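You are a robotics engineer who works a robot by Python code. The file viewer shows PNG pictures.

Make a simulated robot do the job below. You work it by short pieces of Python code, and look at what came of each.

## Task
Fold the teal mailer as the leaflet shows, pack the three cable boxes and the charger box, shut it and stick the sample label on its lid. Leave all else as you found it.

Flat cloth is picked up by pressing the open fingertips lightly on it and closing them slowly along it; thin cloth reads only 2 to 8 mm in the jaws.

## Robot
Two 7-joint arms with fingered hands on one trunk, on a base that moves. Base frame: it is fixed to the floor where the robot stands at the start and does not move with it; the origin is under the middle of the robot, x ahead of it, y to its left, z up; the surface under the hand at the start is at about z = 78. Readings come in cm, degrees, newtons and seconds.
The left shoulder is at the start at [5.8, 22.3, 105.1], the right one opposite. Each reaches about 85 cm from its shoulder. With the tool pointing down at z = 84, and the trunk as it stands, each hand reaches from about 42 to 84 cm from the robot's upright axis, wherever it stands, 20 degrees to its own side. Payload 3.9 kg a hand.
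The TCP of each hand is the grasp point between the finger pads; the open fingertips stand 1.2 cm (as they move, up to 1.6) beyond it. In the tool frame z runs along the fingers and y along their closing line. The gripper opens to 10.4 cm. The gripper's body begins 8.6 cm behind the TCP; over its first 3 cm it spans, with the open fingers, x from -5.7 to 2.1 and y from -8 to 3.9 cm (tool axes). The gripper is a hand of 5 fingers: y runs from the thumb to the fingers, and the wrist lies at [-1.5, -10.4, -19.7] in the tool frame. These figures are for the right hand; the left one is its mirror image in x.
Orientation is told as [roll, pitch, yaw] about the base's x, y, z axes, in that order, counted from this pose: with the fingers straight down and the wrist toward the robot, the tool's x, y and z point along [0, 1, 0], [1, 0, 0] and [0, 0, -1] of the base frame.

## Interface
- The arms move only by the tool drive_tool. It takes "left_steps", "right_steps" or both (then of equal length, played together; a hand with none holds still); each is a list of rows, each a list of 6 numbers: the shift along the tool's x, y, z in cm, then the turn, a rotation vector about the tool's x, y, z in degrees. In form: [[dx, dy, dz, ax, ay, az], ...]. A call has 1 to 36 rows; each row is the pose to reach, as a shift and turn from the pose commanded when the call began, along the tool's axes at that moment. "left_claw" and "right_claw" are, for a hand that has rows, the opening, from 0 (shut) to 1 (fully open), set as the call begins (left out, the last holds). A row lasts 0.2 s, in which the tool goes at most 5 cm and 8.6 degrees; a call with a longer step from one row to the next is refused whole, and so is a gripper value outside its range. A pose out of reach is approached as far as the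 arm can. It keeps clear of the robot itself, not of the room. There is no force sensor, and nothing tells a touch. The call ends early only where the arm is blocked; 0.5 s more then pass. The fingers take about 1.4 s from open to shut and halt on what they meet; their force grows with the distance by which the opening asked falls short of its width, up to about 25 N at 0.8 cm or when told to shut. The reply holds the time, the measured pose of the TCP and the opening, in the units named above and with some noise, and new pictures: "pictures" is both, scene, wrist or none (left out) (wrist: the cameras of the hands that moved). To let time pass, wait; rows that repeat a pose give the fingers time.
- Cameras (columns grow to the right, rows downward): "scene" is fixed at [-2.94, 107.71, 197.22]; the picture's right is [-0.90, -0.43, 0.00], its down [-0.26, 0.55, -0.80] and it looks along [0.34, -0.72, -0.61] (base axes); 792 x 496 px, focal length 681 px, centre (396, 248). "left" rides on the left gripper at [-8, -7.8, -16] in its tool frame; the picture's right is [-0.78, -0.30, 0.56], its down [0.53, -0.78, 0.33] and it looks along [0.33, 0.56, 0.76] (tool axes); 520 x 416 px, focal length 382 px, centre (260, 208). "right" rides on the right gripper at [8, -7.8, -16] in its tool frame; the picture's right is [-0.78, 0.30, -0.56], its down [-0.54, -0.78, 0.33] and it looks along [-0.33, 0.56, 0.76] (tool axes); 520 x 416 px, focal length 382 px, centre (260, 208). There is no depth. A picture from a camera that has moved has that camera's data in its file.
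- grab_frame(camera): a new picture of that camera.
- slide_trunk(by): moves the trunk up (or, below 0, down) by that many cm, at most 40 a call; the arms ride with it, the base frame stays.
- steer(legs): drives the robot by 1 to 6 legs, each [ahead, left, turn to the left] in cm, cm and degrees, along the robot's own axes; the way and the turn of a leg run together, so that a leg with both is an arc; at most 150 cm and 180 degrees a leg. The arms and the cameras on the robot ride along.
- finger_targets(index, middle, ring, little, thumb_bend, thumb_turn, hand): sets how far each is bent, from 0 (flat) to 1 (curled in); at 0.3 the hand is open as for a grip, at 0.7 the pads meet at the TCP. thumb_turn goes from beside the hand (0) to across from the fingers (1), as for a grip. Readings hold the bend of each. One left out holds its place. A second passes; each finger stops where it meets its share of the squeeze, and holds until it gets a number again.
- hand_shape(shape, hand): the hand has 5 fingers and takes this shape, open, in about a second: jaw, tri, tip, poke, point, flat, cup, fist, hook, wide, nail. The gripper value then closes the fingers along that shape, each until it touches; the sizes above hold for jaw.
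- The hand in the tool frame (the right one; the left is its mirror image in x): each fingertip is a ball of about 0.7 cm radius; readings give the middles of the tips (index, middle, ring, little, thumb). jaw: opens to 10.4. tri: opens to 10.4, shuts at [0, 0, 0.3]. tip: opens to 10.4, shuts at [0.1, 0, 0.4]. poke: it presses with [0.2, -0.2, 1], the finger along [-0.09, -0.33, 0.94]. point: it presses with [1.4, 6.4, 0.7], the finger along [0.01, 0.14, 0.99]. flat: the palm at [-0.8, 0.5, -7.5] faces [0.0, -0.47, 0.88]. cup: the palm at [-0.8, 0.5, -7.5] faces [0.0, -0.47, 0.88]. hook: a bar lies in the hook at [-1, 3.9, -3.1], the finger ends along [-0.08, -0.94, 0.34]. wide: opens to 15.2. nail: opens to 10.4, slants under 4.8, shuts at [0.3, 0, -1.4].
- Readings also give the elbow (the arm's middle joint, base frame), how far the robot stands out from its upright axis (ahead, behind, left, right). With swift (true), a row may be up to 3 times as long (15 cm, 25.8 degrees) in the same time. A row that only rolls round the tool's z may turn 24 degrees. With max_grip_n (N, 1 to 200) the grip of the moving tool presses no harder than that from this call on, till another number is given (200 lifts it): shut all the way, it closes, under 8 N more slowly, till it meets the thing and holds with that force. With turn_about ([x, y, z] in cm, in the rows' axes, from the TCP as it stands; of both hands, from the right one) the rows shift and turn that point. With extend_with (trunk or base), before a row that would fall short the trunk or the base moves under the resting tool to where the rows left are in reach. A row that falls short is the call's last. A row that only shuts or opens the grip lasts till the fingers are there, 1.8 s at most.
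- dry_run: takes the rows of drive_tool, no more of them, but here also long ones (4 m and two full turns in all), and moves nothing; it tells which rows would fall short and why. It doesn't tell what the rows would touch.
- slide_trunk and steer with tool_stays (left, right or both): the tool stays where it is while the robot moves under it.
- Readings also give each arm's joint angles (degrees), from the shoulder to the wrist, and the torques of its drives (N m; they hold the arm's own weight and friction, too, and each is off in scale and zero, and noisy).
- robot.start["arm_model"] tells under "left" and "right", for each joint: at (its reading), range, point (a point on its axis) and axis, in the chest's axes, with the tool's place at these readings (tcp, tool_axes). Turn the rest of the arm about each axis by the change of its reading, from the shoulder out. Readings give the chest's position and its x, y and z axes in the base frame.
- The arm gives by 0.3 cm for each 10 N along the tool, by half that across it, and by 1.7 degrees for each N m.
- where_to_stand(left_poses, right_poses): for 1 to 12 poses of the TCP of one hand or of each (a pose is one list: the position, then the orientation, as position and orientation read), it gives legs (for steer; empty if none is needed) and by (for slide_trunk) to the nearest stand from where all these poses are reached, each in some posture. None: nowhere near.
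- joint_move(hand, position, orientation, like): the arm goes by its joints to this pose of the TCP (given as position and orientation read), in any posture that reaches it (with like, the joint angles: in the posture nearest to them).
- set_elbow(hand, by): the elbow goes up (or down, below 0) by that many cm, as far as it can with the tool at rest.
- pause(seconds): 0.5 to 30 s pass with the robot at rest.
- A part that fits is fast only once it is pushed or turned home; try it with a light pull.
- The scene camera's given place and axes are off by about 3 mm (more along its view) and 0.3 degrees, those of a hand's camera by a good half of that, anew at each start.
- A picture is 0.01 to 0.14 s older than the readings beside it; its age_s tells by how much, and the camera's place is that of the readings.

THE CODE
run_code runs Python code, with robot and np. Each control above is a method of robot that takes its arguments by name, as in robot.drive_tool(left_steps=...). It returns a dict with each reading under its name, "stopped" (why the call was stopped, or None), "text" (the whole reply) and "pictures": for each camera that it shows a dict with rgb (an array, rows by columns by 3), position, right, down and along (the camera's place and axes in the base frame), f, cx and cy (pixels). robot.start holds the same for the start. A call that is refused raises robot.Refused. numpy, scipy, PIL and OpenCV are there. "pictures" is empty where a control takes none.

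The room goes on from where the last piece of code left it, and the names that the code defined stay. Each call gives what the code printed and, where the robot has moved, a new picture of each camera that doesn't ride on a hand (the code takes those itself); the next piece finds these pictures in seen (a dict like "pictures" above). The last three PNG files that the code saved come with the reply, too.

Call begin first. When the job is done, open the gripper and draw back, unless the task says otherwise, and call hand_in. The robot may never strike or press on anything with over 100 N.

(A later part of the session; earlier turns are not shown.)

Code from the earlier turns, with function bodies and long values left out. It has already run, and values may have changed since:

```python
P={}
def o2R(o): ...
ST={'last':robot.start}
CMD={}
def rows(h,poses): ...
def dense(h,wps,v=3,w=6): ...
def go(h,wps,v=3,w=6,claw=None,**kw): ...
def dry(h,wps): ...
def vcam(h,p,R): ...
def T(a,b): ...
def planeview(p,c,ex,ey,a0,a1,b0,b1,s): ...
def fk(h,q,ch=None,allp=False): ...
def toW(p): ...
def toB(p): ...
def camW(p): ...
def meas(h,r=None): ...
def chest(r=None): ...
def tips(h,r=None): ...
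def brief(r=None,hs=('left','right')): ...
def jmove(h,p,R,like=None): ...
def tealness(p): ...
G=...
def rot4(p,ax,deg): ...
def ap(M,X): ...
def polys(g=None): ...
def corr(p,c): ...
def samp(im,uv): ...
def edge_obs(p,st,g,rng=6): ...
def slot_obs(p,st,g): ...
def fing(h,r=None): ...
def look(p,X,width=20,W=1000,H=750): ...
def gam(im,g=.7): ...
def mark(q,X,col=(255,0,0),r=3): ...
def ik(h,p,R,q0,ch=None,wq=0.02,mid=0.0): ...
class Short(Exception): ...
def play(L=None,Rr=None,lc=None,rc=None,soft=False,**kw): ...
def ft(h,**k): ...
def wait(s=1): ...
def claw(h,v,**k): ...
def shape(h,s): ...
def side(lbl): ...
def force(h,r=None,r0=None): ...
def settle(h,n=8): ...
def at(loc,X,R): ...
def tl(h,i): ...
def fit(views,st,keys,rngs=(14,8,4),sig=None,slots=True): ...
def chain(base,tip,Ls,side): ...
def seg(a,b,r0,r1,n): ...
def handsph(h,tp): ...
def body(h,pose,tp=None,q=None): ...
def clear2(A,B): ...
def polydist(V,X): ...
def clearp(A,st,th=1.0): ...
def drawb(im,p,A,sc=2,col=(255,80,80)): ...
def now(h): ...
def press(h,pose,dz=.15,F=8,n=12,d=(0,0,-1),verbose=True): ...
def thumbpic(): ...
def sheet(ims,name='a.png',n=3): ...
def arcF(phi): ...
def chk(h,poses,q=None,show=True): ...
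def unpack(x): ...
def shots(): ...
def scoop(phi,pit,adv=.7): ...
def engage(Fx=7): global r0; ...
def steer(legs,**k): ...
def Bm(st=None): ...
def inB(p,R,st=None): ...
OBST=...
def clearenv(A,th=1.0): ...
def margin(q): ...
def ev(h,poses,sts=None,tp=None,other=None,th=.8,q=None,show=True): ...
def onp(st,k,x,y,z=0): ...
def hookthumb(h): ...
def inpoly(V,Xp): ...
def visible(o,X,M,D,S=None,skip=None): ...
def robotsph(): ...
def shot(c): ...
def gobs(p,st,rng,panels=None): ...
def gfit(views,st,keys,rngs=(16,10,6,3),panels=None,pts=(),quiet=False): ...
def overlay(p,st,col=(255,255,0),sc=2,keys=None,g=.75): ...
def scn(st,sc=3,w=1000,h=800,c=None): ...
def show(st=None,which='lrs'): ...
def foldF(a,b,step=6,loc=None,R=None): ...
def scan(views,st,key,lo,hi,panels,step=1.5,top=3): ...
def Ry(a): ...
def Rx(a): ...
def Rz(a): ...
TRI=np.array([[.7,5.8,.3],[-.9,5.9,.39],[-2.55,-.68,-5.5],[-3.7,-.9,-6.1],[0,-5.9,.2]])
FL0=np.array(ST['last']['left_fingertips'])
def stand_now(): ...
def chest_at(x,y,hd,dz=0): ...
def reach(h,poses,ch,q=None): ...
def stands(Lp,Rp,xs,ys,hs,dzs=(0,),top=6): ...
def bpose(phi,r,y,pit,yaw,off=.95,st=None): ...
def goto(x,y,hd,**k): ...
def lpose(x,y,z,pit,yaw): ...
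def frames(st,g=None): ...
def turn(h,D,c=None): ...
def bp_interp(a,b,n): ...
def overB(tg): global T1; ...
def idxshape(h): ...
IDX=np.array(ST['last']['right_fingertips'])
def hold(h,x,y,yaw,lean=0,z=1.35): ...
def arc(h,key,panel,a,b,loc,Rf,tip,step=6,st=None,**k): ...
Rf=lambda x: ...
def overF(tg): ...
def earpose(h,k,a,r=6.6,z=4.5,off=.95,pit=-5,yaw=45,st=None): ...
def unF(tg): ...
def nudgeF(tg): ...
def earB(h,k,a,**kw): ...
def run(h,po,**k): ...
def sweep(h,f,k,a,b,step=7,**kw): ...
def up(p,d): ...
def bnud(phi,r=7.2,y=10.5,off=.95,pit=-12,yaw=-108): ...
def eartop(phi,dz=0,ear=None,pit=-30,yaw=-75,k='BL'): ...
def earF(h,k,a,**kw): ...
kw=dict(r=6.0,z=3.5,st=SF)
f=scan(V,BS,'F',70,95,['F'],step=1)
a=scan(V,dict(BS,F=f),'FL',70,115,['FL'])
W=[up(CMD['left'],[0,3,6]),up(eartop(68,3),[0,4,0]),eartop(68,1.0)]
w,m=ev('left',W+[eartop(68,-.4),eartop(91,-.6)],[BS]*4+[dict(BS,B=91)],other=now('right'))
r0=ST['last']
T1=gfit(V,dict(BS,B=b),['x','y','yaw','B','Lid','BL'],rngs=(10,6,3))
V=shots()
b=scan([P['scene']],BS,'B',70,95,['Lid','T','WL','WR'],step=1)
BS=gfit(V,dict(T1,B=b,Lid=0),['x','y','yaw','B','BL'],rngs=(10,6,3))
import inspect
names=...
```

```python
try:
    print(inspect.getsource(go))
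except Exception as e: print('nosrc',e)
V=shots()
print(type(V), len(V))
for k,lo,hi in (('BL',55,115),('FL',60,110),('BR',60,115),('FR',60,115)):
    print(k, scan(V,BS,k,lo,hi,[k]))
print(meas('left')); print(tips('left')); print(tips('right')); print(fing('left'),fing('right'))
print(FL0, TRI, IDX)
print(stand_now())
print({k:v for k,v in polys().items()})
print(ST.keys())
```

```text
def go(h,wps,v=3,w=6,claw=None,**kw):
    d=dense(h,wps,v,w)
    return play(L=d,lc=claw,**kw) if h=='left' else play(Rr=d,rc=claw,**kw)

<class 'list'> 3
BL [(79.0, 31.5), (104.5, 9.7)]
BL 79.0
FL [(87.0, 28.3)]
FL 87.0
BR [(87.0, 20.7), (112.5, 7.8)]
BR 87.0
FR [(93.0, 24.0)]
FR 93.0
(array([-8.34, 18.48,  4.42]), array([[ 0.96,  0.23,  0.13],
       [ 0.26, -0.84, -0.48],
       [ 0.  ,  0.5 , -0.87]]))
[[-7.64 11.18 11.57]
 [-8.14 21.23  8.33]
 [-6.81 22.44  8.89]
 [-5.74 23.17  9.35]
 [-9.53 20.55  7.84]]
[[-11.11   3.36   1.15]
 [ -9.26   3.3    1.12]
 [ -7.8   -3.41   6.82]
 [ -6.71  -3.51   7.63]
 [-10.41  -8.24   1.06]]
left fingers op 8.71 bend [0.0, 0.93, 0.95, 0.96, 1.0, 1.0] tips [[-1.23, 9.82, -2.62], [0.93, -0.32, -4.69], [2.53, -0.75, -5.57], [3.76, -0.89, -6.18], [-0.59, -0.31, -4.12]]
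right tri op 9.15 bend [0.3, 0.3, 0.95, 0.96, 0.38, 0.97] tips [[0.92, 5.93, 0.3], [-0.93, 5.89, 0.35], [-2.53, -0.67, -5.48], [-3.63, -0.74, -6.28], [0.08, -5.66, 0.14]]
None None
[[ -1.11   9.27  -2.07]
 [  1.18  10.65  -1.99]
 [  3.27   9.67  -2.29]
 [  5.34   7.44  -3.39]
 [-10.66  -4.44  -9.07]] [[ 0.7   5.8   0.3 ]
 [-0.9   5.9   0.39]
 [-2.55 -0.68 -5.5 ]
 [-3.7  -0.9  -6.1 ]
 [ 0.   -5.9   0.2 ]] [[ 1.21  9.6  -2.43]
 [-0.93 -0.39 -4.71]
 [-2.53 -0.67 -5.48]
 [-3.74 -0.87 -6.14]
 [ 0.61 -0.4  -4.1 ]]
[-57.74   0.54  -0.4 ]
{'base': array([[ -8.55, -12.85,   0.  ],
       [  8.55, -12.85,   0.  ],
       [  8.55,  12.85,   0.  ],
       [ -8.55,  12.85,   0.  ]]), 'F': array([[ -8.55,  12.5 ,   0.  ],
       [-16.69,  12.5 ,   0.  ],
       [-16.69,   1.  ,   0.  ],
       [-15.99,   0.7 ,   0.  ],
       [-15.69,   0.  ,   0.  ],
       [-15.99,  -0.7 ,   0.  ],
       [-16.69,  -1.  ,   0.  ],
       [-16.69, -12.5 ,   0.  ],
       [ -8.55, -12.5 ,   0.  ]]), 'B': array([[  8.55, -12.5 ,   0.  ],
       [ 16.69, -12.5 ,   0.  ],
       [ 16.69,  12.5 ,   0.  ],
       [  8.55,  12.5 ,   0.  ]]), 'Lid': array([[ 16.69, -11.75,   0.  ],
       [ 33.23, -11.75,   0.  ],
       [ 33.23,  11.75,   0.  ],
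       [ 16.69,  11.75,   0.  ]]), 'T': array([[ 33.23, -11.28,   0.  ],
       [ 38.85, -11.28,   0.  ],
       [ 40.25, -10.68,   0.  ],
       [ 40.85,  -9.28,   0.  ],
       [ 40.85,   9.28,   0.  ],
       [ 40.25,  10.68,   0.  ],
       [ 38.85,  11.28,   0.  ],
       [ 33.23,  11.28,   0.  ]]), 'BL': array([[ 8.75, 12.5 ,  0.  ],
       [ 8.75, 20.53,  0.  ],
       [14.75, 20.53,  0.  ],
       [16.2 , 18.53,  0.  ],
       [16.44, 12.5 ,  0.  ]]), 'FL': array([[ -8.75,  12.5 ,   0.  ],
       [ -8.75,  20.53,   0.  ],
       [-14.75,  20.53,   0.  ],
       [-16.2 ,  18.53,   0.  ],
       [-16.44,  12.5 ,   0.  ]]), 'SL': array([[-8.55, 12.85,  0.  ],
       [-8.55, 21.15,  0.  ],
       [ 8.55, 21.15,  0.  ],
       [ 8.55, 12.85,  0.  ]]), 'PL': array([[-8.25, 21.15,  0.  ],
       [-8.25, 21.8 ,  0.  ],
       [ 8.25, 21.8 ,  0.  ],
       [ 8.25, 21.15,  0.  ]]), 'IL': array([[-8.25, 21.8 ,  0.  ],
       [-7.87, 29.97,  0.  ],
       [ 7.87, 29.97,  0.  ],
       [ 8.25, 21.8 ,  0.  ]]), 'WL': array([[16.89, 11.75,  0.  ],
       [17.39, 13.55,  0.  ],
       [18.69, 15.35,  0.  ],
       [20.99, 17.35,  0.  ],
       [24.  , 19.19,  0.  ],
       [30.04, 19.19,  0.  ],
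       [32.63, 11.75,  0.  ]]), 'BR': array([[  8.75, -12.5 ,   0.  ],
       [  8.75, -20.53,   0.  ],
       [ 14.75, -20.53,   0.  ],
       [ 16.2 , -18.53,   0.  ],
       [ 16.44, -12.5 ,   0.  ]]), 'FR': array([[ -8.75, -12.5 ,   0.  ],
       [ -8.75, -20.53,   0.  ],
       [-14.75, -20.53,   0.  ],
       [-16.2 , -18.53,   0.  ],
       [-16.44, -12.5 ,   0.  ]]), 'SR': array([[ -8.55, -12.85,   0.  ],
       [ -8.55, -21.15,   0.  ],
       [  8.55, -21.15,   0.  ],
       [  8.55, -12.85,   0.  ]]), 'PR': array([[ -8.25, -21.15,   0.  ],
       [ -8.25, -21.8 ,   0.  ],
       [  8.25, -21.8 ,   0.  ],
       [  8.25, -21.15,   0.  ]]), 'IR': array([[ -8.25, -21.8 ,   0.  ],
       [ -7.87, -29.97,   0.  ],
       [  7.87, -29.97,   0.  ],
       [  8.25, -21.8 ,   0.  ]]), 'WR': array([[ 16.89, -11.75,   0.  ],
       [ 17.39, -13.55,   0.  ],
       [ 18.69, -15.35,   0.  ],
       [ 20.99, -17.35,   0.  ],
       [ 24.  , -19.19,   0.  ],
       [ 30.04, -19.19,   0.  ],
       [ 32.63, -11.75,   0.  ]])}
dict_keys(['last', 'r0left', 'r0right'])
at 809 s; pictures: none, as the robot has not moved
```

```python
BS.update(BL=79,BR=88,FR=92,FL=87)
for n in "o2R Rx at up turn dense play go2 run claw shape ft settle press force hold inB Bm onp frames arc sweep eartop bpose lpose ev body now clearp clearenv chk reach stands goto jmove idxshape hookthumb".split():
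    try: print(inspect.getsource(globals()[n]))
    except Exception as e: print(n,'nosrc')
```

```text
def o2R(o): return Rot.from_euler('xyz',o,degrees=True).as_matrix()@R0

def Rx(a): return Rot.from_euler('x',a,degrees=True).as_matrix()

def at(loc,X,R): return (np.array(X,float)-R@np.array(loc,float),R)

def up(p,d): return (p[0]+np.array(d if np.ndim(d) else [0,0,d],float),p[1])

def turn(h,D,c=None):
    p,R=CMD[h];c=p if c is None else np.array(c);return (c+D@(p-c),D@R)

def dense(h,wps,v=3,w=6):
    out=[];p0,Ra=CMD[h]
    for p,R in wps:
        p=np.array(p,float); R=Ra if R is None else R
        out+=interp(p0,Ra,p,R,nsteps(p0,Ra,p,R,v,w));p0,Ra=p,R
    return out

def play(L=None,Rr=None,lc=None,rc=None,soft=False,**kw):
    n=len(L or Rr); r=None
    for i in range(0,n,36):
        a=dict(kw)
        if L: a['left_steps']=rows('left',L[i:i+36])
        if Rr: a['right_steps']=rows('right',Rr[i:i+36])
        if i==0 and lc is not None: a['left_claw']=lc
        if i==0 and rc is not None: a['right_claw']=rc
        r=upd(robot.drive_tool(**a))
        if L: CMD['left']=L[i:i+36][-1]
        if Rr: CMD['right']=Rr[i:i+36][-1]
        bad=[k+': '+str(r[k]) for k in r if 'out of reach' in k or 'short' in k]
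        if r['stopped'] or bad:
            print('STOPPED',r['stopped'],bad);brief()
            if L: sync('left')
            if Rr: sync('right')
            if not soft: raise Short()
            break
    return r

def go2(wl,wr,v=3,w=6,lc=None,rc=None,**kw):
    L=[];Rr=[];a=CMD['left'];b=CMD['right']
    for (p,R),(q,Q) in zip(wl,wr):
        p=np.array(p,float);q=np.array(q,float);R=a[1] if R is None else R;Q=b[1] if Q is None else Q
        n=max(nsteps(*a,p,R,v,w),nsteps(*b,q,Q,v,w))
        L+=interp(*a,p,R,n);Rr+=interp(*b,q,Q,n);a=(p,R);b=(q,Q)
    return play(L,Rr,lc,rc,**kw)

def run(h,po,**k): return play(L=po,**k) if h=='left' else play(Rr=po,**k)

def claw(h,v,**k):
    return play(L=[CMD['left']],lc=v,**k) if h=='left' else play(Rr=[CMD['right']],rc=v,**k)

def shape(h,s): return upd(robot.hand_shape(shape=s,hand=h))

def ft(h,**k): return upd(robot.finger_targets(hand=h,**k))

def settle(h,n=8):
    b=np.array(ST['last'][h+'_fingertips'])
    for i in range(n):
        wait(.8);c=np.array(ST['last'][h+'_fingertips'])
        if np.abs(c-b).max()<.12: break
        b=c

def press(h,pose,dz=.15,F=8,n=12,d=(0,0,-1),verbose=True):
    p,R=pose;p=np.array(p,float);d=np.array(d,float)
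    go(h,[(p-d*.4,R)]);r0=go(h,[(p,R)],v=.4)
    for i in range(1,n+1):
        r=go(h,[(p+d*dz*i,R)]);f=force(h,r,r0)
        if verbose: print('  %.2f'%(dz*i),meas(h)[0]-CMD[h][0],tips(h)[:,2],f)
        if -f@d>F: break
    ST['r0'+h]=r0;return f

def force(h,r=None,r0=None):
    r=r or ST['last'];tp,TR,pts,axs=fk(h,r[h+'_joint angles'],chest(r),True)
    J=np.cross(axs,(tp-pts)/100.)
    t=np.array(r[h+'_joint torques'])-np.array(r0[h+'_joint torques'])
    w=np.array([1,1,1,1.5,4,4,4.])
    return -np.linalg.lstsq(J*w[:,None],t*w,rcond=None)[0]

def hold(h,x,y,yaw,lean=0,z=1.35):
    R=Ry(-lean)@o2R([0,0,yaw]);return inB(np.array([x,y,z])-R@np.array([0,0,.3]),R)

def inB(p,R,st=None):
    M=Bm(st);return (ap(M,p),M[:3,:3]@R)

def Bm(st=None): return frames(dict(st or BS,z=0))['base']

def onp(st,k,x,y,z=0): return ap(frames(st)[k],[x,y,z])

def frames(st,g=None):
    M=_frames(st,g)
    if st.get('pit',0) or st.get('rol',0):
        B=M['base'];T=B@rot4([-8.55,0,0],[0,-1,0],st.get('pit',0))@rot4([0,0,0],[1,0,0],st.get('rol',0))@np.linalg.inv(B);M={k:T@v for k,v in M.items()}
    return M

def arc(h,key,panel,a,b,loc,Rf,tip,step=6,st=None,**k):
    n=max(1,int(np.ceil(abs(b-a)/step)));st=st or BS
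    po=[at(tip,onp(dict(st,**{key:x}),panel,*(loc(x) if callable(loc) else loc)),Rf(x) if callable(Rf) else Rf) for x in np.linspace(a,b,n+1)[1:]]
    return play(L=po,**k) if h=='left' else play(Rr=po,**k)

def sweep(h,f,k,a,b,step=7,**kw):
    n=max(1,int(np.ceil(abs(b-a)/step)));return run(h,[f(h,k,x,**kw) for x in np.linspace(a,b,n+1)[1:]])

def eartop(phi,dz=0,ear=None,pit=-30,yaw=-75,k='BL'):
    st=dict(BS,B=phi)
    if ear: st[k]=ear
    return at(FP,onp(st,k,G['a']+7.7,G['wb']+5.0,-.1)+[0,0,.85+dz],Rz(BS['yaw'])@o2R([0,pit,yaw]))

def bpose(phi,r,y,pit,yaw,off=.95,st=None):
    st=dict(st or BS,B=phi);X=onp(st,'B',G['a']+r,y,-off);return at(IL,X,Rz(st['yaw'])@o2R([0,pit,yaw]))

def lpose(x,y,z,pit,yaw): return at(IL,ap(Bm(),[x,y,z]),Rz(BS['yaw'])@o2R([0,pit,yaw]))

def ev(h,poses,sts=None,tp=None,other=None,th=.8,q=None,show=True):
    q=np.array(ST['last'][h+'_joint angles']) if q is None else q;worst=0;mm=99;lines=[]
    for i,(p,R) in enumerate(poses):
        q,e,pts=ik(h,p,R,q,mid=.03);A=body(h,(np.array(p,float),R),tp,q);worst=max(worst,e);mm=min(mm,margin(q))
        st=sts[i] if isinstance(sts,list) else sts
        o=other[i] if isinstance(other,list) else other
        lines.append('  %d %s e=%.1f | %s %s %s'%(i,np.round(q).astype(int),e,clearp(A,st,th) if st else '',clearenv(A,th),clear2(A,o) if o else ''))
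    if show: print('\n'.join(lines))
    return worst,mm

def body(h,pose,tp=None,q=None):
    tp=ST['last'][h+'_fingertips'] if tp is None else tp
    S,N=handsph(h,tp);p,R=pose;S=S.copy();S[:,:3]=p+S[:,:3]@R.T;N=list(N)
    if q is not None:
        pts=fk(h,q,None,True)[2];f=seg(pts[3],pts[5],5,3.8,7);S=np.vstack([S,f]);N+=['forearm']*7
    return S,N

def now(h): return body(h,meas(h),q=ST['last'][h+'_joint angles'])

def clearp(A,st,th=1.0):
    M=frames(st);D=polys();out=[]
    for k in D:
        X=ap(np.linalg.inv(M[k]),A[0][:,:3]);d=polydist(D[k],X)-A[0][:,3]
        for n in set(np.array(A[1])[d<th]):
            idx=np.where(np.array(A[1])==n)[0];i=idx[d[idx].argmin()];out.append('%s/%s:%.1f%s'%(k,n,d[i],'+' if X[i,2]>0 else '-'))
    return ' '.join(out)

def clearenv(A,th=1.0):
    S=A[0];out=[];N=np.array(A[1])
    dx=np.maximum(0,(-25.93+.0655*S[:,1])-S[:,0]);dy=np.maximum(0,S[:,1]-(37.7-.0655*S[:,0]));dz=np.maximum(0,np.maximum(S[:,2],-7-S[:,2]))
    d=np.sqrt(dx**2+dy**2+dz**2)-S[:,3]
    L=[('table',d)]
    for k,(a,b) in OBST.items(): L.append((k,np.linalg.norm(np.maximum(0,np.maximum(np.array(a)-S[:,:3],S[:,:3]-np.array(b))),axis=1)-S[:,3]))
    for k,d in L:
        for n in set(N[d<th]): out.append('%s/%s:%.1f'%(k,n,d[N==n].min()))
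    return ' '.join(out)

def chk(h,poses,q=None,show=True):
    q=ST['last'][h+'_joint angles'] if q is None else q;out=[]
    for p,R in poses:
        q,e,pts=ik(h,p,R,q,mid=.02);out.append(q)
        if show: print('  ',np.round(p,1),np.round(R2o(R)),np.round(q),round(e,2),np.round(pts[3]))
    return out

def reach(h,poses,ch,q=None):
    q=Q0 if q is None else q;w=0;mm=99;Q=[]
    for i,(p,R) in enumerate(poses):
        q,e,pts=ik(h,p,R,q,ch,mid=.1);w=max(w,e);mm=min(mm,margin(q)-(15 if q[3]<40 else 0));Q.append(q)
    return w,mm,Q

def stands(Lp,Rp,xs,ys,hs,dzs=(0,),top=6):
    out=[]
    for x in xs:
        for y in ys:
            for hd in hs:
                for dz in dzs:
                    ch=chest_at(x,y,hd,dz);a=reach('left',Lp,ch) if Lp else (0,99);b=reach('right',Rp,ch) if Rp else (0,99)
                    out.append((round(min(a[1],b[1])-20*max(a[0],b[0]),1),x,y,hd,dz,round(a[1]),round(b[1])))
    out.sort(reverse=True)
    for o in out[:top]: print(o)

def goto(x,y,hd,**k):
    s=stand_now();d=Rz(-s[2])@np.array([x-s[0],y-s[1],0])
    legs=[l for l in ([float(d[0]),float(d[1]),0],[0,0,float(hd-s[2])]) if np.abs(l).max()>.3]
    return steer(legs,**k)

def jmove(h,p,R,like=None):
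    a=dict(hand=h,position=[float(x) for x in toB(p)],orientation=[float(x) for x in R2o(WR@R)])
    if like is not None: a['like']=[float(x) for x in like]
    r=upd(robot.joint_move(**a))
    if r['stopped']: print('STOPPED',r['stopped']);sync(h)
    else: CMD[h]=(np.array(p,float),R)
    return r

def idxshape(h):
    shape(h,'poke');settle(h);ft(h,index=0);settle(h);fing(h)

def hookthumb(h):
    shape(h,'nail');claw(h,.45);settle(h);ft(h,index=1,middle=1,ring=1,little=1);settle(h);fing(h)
at 809 s; pictures: none, as the robot has not moved
```

```python
def tilt(st,a):
    # blank pitched front-up by a degrees about the back edge of the base
    return dict(st,_t=a)
_fr2=frames
def frames(st,g=None):
    M=_fr2(st,g)
    if st.get('_t',0):
        B=M['base'];T=B@rot4([8.55,0,0],[0,1,0],st['_t'])@np.linalg.inv(B);M={k:T@v for k,v in M.items()}
    return M
print(onp(tilt(BS,10),'IL',-7.9,29.9), onp(tilt(BS,10),'IL',7.9,29.9))
FLM={'left':FL0[1].copy(),'right':FL0[1]*[-1,1,1]}
SG={'left':1,'right':-1}
def sidest(h,S,psi,st=None):
    k='L' if h=='left' else 'R'
    return dict(st or BS,**{'S'+k:S,'P'+k:psi/2,'I'+k:psi/2})
def sidept(h,S,psi,x,d,off=.95,st=None):
    k='L' if h=='left' else 'R'
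    return onp(sidest(h,S,psi,st),'I'+k,x,SG[h]*(G['b']+G['so']+G['sp']+d),-off)
def Rs(h,pit,yaw=90,st=None): return Rz((st or BS)['yaw'])@o2R([0,pit,-SG[h]*yaw])
def pinchF(y,pit=0,a=0,st=None,dn=1.5,yaw=0):
    st=tilt(st or BS,a);X=onp(st,'F',-(G['a']+G['H']-dn),y,-.1)
    return at([0,0,.3],X,Rz(st['yaw'])@o2R([0,pit+a*.5,yaw]))
for y in (-5,4):
    print(y,ev('right',[up(pinchF(y),4),pinchF(y),pinchF(y,a=10)],[BS,BS,tilt(BS,10)],TRI))
for yaw in (90,75,60):
    ps=[at(FLM['left'],ap(Bm(),[-4.5,32,1.1]),Rs('left',-24,yaw)),at(FLM['left'],ap(Bm(),[-4.5,27.2,1.1]),Rs('left',-24,yaw))]
    sts=[tilt(BS,10)]*2
    for S,psi in ((20,20),(45,28),(70,28),(92,28),(92,50)):
        ps.append(at(FLM['left'],sidept('left',S,psi,-3,5.7),Rs('left',-24,yaw)));sts.append(sidest('left',S,psi))
    print(yaw,ev('left',ps,sts,FL0))
```

```text
[-19.33  30.54   3.05] [-3.77 30.62  0.3 ]
  0 [117  26 -99 138  65 -91 112] e=0.0 |   
  1 [107  26 -99 138  56 -95 112] e=0.0 |   
  2 [109  29 -93 133  66 -93 104] e=0.0 |   
-5 (4.346480704319463e-05, 5.804105664640815)
  0 [117   8 -98 125  69 -92 117] e=0.0 |   
  1 [ 109    8 -100  125   61  -94  119] e=0.0 |   
  2 [111  11 -95 121  69 -92 110] e=0.0 |   
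4 (1.3421803139425662e-05, 18.522990507863696)
  0 [  29   62  -19   67  124  -96 -102] e=0.0 |  table/ringtip:0.3 table/middletip:0.4 table/littletip:0.4 table/indextip:-0.1 
  1 [ 24  59 -14  77 121 -91 -95] e=0.0 | IL/littletip:0.3- IL/indextip:-0.2- IL/middle:-0.4- IL/middletip:-0.1- IL/ringtip:-0.8+ IL/index:-0.3+ IL/ring:-0.8+ table/ringtip:0.3 table/middletip:0.4 table/littletip:0.4 table/indextip:-0.1 
  2 [ 29  59 -12  81 121 -93 -86] e=0.0 | IL/middletip:0.3- IL/index:0.7- IL/indextip:0.7-  
  3 [ 32  60 -11  92 122 -90 -74] e=0.0 | IL/middletip:0.2-  
  4 [ 36  58 -15 101 120 -84 -64] e=0.0 | IL/middletip:0.2-  
  5 [ 40  54 -20 106 115 -79 -57] e=0.0 | IL/middletip:0.2-  
  6 [ 40  52 -23 107 113 -77 -56] e=0.0 | IL/ringtip:0.8- IL/middletip:0.3- IL/indextip:0.7-  
90 (3.8290524160556316e-05, 18.678476043448725)
  0 [  1  66   2  83 129 -78 -94] e=0.0 |  table/ringtip:0.3 table/middletip:0.4 table/littletip:0.4 table/indextip:-0.1 
  1 [  0  58   8  92 119 -78 -85] e=0.0 | IL/indextip:-0.1- IL/middle:-0.4- IL/middletip:0.0- IL/ringtip:-0.6- IL/index:-0.8+ IL/ring:-0.6- table/ringtip:0.3 table/middletip:0.4 table/littletip:0.4 table/indextip:-0.1 
  2 [  5  58  10  96 117 -81 -75] e=0.0 | IL/middle:0.8- IL/index:0.3- IL/middletip:0.3- IL/indextip:0.3-  
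  3 [  9  59  11 107 116 -78 -62] e=0.0 | IL/middletip:0.2-  
  4 [ 16  59   3 116 113 -72 -51] e=0.0 | IL/middletip:0.2-  
  5 [ 23  58  -7 121 106 -66 -42] e=0.0 | IL/middletip:0.3- IL/indextip:0.6-  
  6 [ 25  56 -12 122 102 -63 -41] e=0.0 | IL/middletip:0.3- IL/indextip:0.3-  
75 (0.00031357985516230455, 21.581626863207973)
  0 [-21  57  24  98 121 -66 -82] e=0.0 |  table/ringtip:0.3 table/middletip:0.4 table/littletip:0.4 table/indextip:-0.1 
  1 [-16  49  24 106 109 -68 -72] e=0.0 | IL/indextip:-0.0- IL/middle:-0.3- IL/middletip:0.1- IL/ringtip:-0.4- IL/index:-0.6- IL/ring:-0.4- table/ringtip:0.3 table/middletip:0.4 table/littletip:0.4 table/indextip:-0.1 
  2 [-10  50  26 111 107 -72 -62] e=0.0 | IL/middle:0.6- IL/index:-0.2- IL/middletip:0.3- IL/indextip:-0.2-  
  3 [ -7  52  26 122 104 -69 -47] e=0.0 | IL/middletip:0.2- IL/index:0.7- IL/indextip:0.4-  
  4 [ -1  57  18 130  99 -62 -34] e=0.0 | IL/middletip:0.2- IL/indextip:0.2-  
  5 [  9  61   1 136  89 -53 -21] e=0.0 | IL/middletip:0.2- IL/indextip:-0.0-  
  6 [ 13  62  -8 136  84 -49 -17] e=0.0 | IL/middletip:0.3- IL/indextip:-0.2-  
60 (0.0002884476317071853, 7.552628126225443)
at 809 s; pictures: none, as the robot has not moved
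```

```python
p,R=CMD['left']
go('left',[(p+[0,3,5],R),(p+[-4,18,8],Rs('left',-24,90))])
shape('left','flat');ft('left',thumb_bend=0,thumb_turn=0)
p,R=CMD['right']
w=[(p+[0,0,1.5],R),(p+[-2,0,11],R),up(pinchF(4),5.5)]
d=dense('right',w,3,8);ev('right',d[::2]+[d[-1]],BS,None,now('left'),th=1.5)
go('right',w[:2])
settle('left');fing('left');brief()
```

```text
0 [ 89  35 -88  97 102 -55 -34] e=0.0 | base/middletip:0.7+ base/thumbtip:0.9+ base/indextip:0.8+ table/middletip:0.9 table/thumbtip:1.1 table/indextip:0.9 (25.8, 'palm', 'middletip')
  1 [ 86  36 -77 101  98 -65 -29] e=0.0 |   (24.2, 'index', 'middletip')
  2 [ 88  35 -70 103  99 -71 -25] e=0.0 |   (23.2, 'index', 'middletip')
  3 [ 88  36 -70 112  87 -68  -1] e=0.0 |   (22.0, 'index', 'middletip')
  4 [ 90  35 -73 119  75 -70  24] e=0.0 |   (21.1, 'index', 'middletip')
  5 [ 93  32 -76 125  65 -76  48] e=0.0 |   (20.6, 'index', 'middletip')
  6 [ 98  26 -81 128  60 -85  71] e=0.0 |   (20.4, 'index', 'middletip')
  7 [105  18 -87 128  61 -93  93] e=0.0 |   (20.5, 'index', 'middletip')
  8 [113   9 -92 125  68 -98 114] e=0.0 |   (20.9, 'index', 'middletip')
  9 [115   9 -94 125  69 -95 115] e=0.0 |   (20.9, 'index', 'middletip')
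left fingers op 16.8 bend [0.01, 0.0, 0.01, 0.0, 0.0, 0.0] tips [[-1.19, 9.39, -2.25], [1.08, 10.72, -2.0], [3.29, 9.65, -2.22], [5.55, 7.5, -3.62], [-10.74, -4.62, -9.03]]
t=819.3 
 l p=[-12.5   36.31  12.34] o=[ -0.  -24.2 -89.5] op=16.80 err=[-0.01 -0.02 -0.02] aerr=0.3 j=[ 54  65 -26  78 130 -98 -76] el=[-41  52  19]
 r p=[-12.53  -2.85  11.36] o=[ 0.1  0.1 89.7] op=9.55 err=[ 0.07  0.   -0.09] aerr=0.2 j=[ 116   36 -105  104  121  -49  -33] el=[-26 -40  35]
at 819 s; pictures: scene
```

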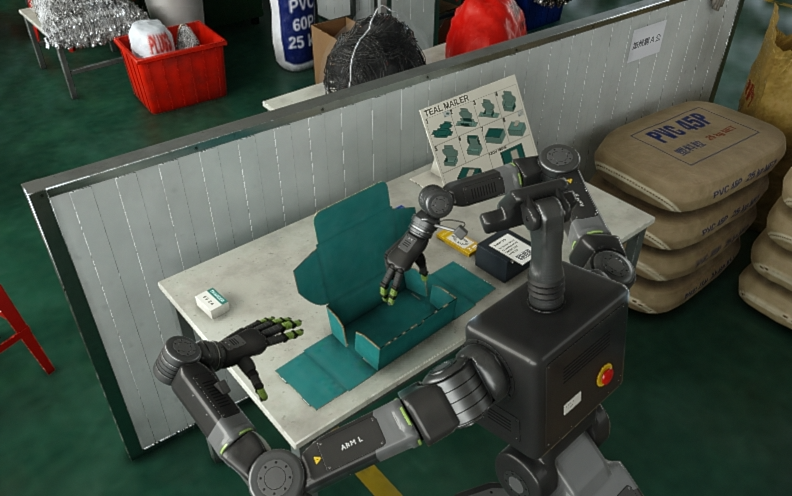

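```python
go('right',[up(pinchF(4),5.5)],w=8,claw=.35)
go('left',[at(FLM['left'],ap(Bm(),[-4.5,33,3.5]),Rs('left',-24,90))])
brief()
V=shots()
BS=gfit(V,BS,['x','y','yaw','F','B','FL','BL','FR','BR'],rngs=(10,6,3))
print(BS);show(BS)
```

```text
t=825.8 
 l p=[-17.08  42.74  -2.59] o=[  0.  -24.3 -89.5] op=16.81 err=[0.33 0.17 0.06] aerr=0.4 j=[  34   67  -26   67  130  -96 -102] el=[-45  53  16]
 r p=[-21.05   4.7   12.49] o=[0.  0.  0.4] op=3.75 err=[-0.02  0.06 -0.08] aerr=0.1 j=[ 141    3 -113  125   81  -68  122] el=[-28 -21  49]
[182, 180, 455] med 0.55 {'x': -11.78, 'y': 0.71, 'yaw': -0.22, 'F': 84.51, 'B': 79.35, 'FL': 88.46, 'BL': 79.98, 'FR': 91.29, 'BR': 86.75}
{'x': -11.78, 'y': 0.71, 'yaw': -0.22, 'z': 0.19, 'F': 84.51, 'FL': 88.46, 'FR': 91.29, 'B': 79.35, 'BL': 79.98, 'BR': 86.75, 'Lid': 0}
at 826 s; pictures: scene, l.png, r.png, s.png
```

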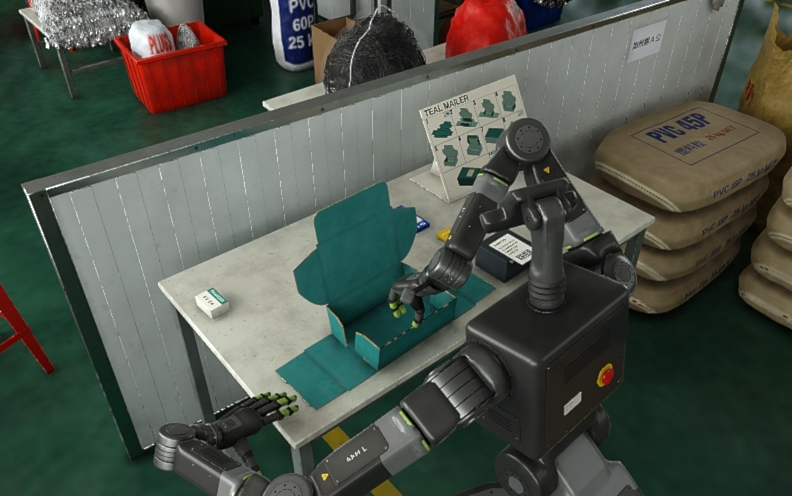

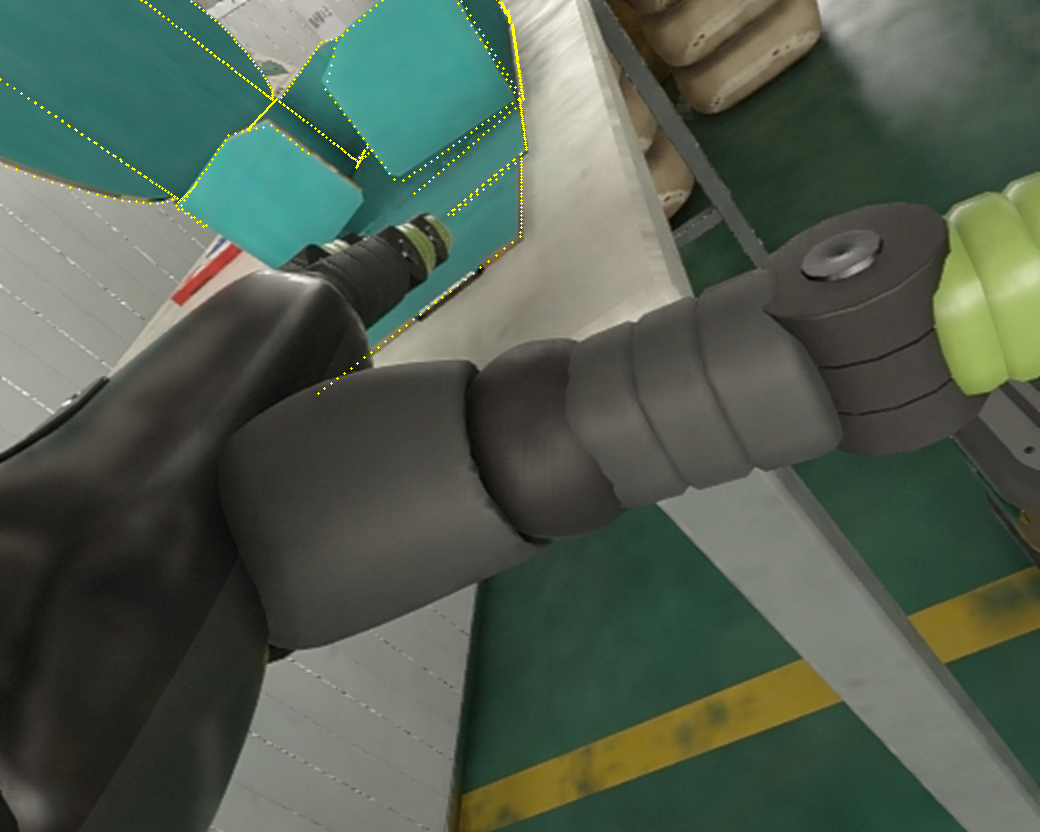

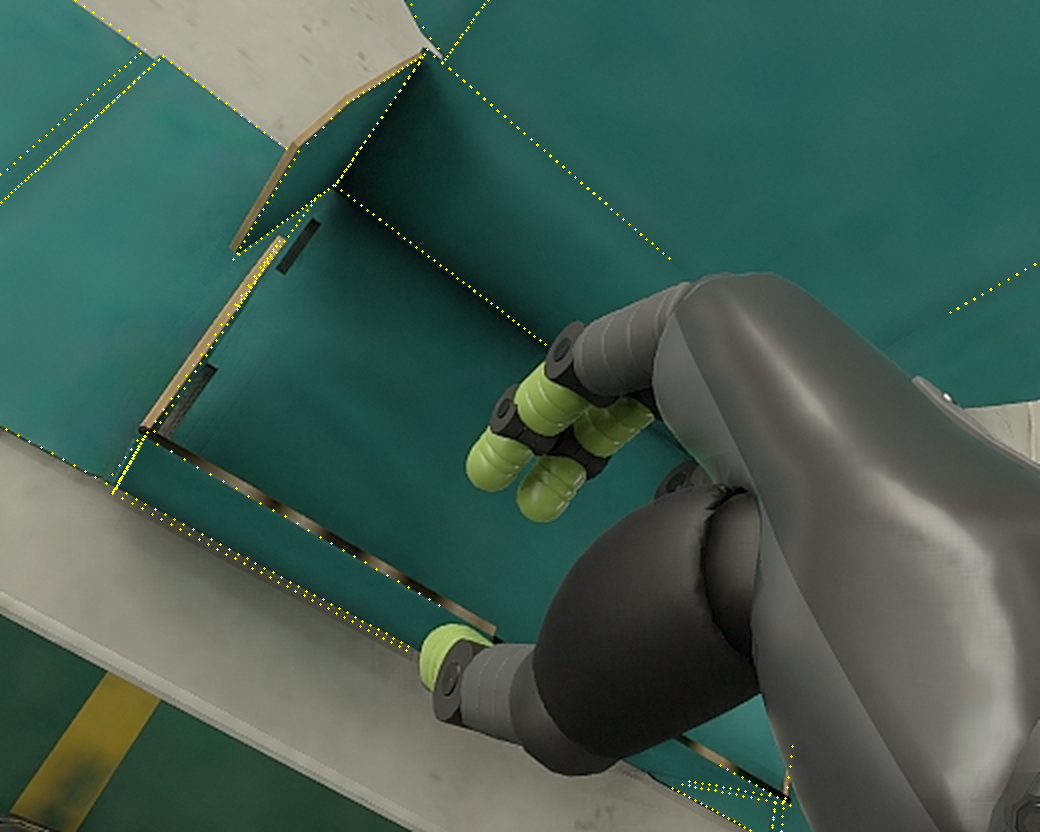

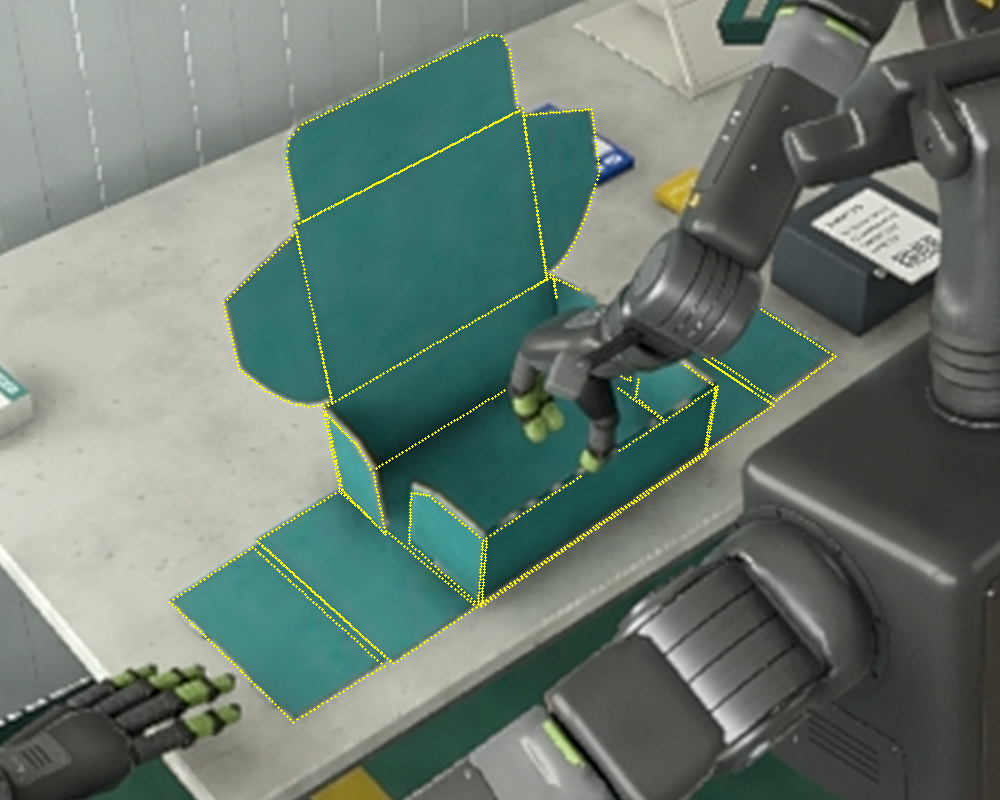

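```python
go('right',[pinchF(4)],v=2)
claw('right',0,max_grip_n=12);wait(.5)
print(brief())
go('right',[pinchF(4,a=a) for a in (3.5,7,10.5,14)],v=1)
go('left',[at(FLM['left'],ap(Bm(),[-4.5,32.3,1.55]),Rs('left',-24,90))],v=1)
brief();print(tips('left'))
show(tilt(BS,14),'ls')
```

```text
t=829.5 
 l p=[-17.08  42.78  -2.56] o=[ -0.  -24.2 -89.5] op=16.81 err=[0.34 0.21 0.09] aerr=0.3 j=[  34   67  -26   67  130  -96 -102] el=[-44  52  16]
 r p=[-21.09   4.67   7.08] o=[-0.1  0.1 -0.3] op=0.15 err=[-0.04 -0.07 -0.02] aerr=0.2 j=[ 133   -1 -117  125   71  -70  130] el=[-25 -20  46]
None
t=832.6 
 l p=[-17.21  41.99  -4.62] o=[ -0.1 -24.3 -90. ] op=16.81 err=[ 0.1   0.04 -0.02] aerr=0.4 j=[  33   65  -27   66  128  -95 -104] el=[-45  52  15]
 r p=[-18.9    4.77  11.16] o=[-0.1  6.8 -0.2] op=0.06 err=[-0.02  0.03 -0.05] aerr=0.2 j=[ 134    6 -112  118   84  -68  112] el=[-25 -23  46]
[[-18.39  34.36   1.3 ]
 [-16.12  33.05   1.61]
 [-13.94  34.06   1.45]
 [-11.65  36.64   1.76]
 [-27.93  49.93   1.73]]
at 833 s; pictures: scene, l.png, s.png
```

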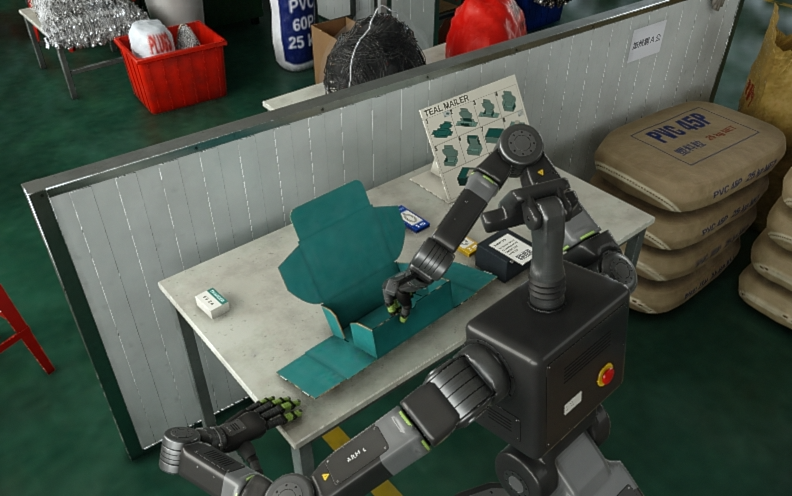

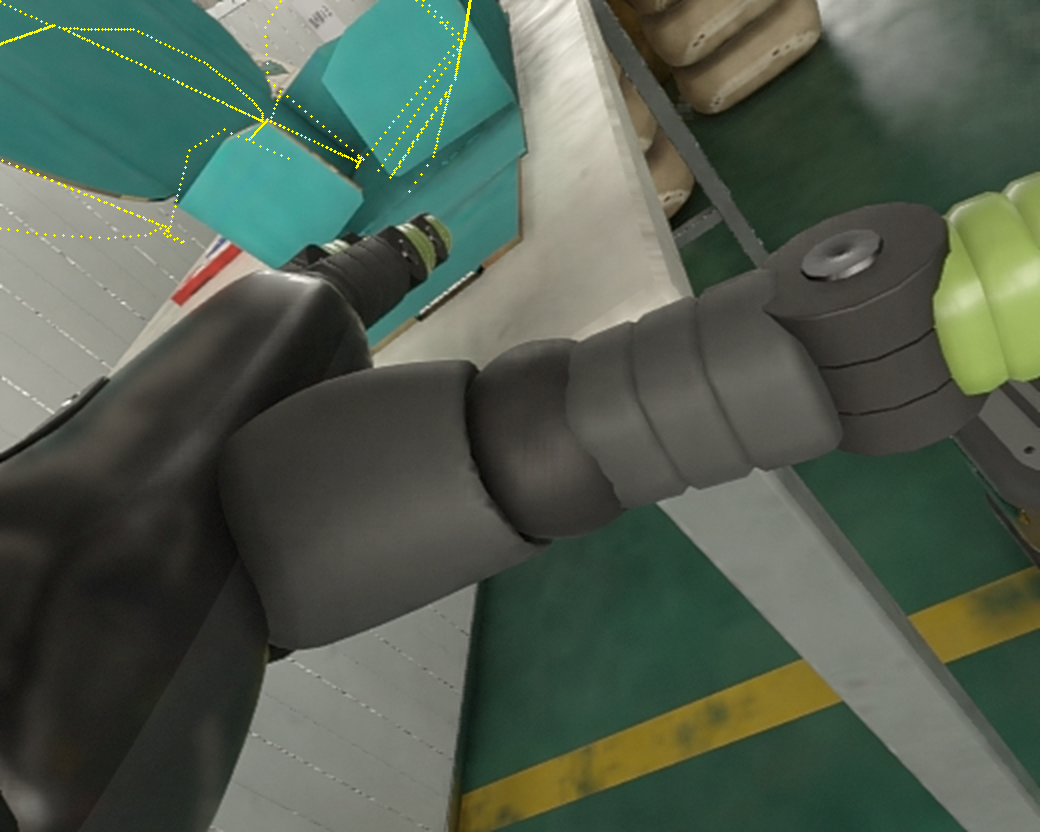

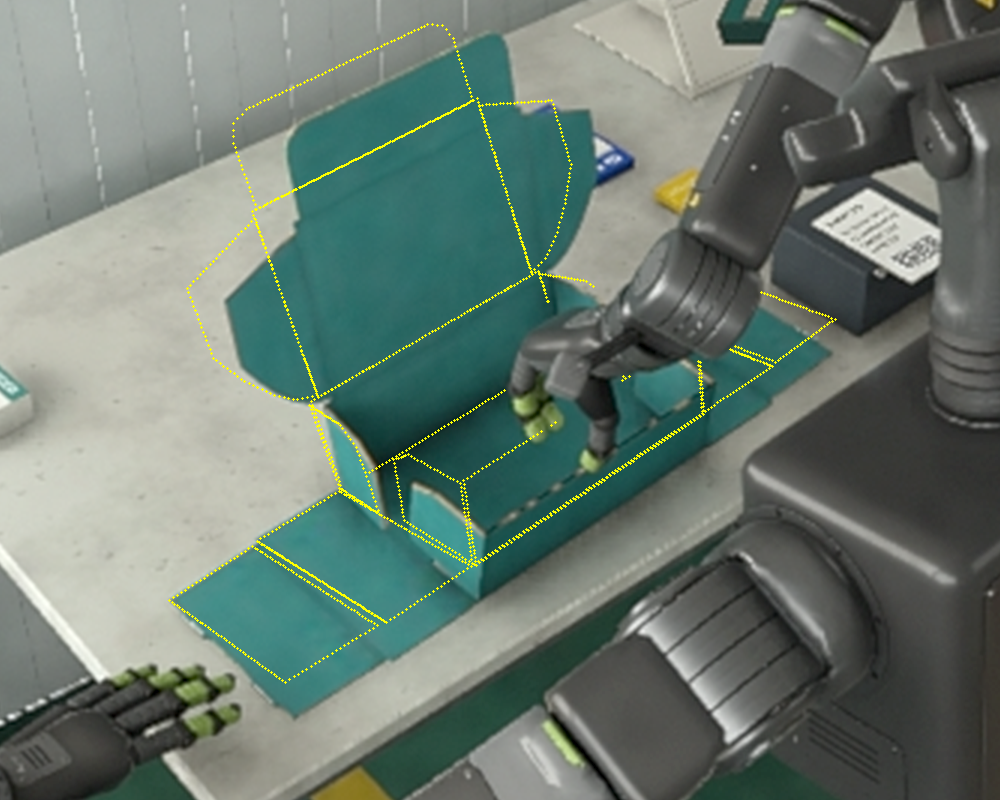

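```python
def see(st=None,which='lrs'):
    global V
    V=shots();show(st or BS,which);return V
see(tilt(BS,14),'ls')
```

```text
at 833 s; pictures: l.png, s.png
```

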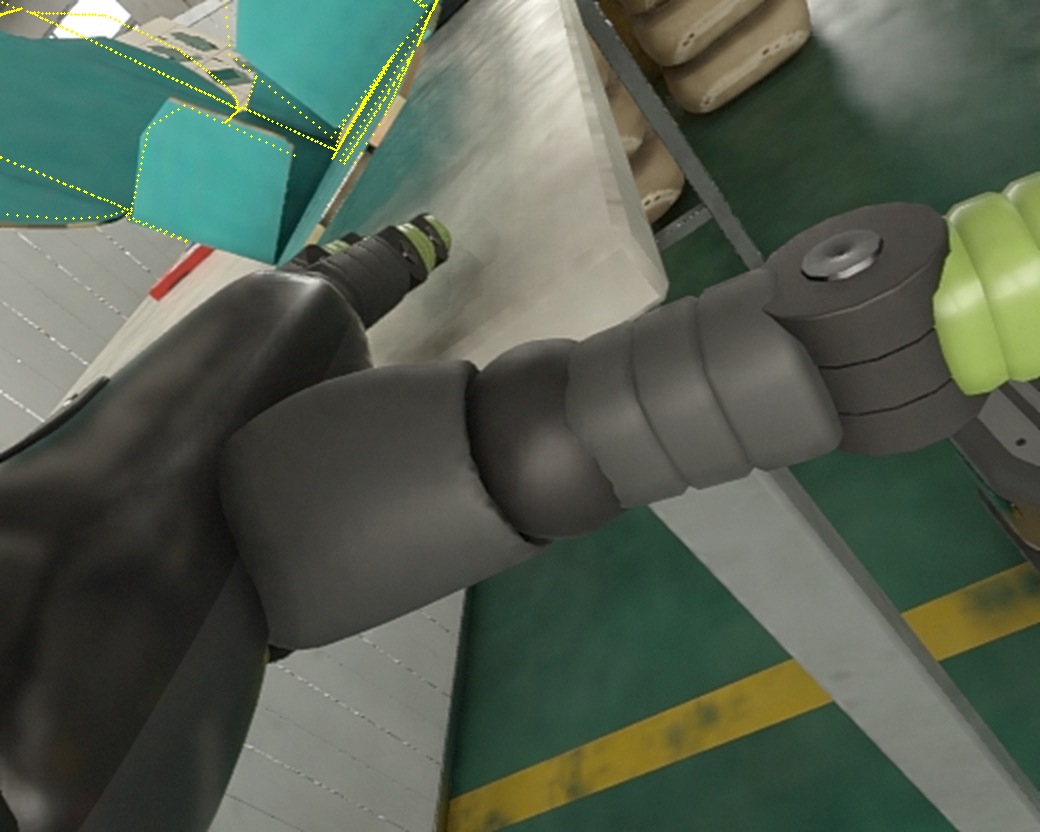

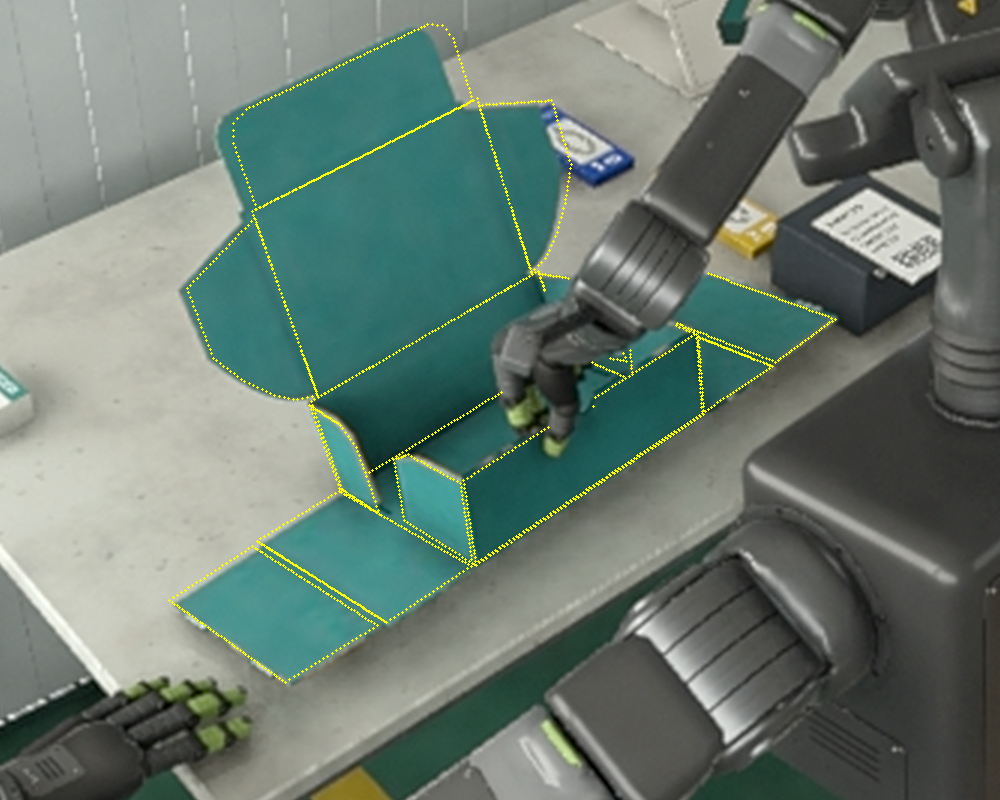

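```python
go('left',[at(FLM['left'],ap(Bm(),[-4.5,26.6,1.45]),Rs('left',-24,90))],v=1)
go('right',[pinchF(4,a=a) for a in (10.5,7,3.5,1.5)],v=1)
claw('right',.3,max_grip_n=200);wait(.5)
go('right',[up(pinchF(4),5.5)],v=2)
brief();print(tips('left'))
see(sidest('left',6,6),'lrs')
```

```text
t=839.5 
 l p=[-17.19  36.31  -4.64] o=[ -0.1 -24.2 -90.1] op=16.81 err=[0.13 0.06 0.06] aerr=0.2 j=[ 30  65 -28  78 130 -85 -98] el=[-46  52  15]
 r p=[-21.02   4.86  12.57] o=[-0.1  0.4 -0.3] op=3.24 err=[ 0.03  0.12 -0.03] aerr=0.4 j=[ 138    4 -110  124   81  -72  122] el=[-27 -22  48]
[[-18.39  28.67   1.26]
 [-16.13  27.35   1.58]
 [-13.94  28.48   1.41]
 [-11.65  30.94   1.73]
 [-27.9   44.25   1.72]]
at 839 s; pictures: scene, l.png, r.png, s.png
```

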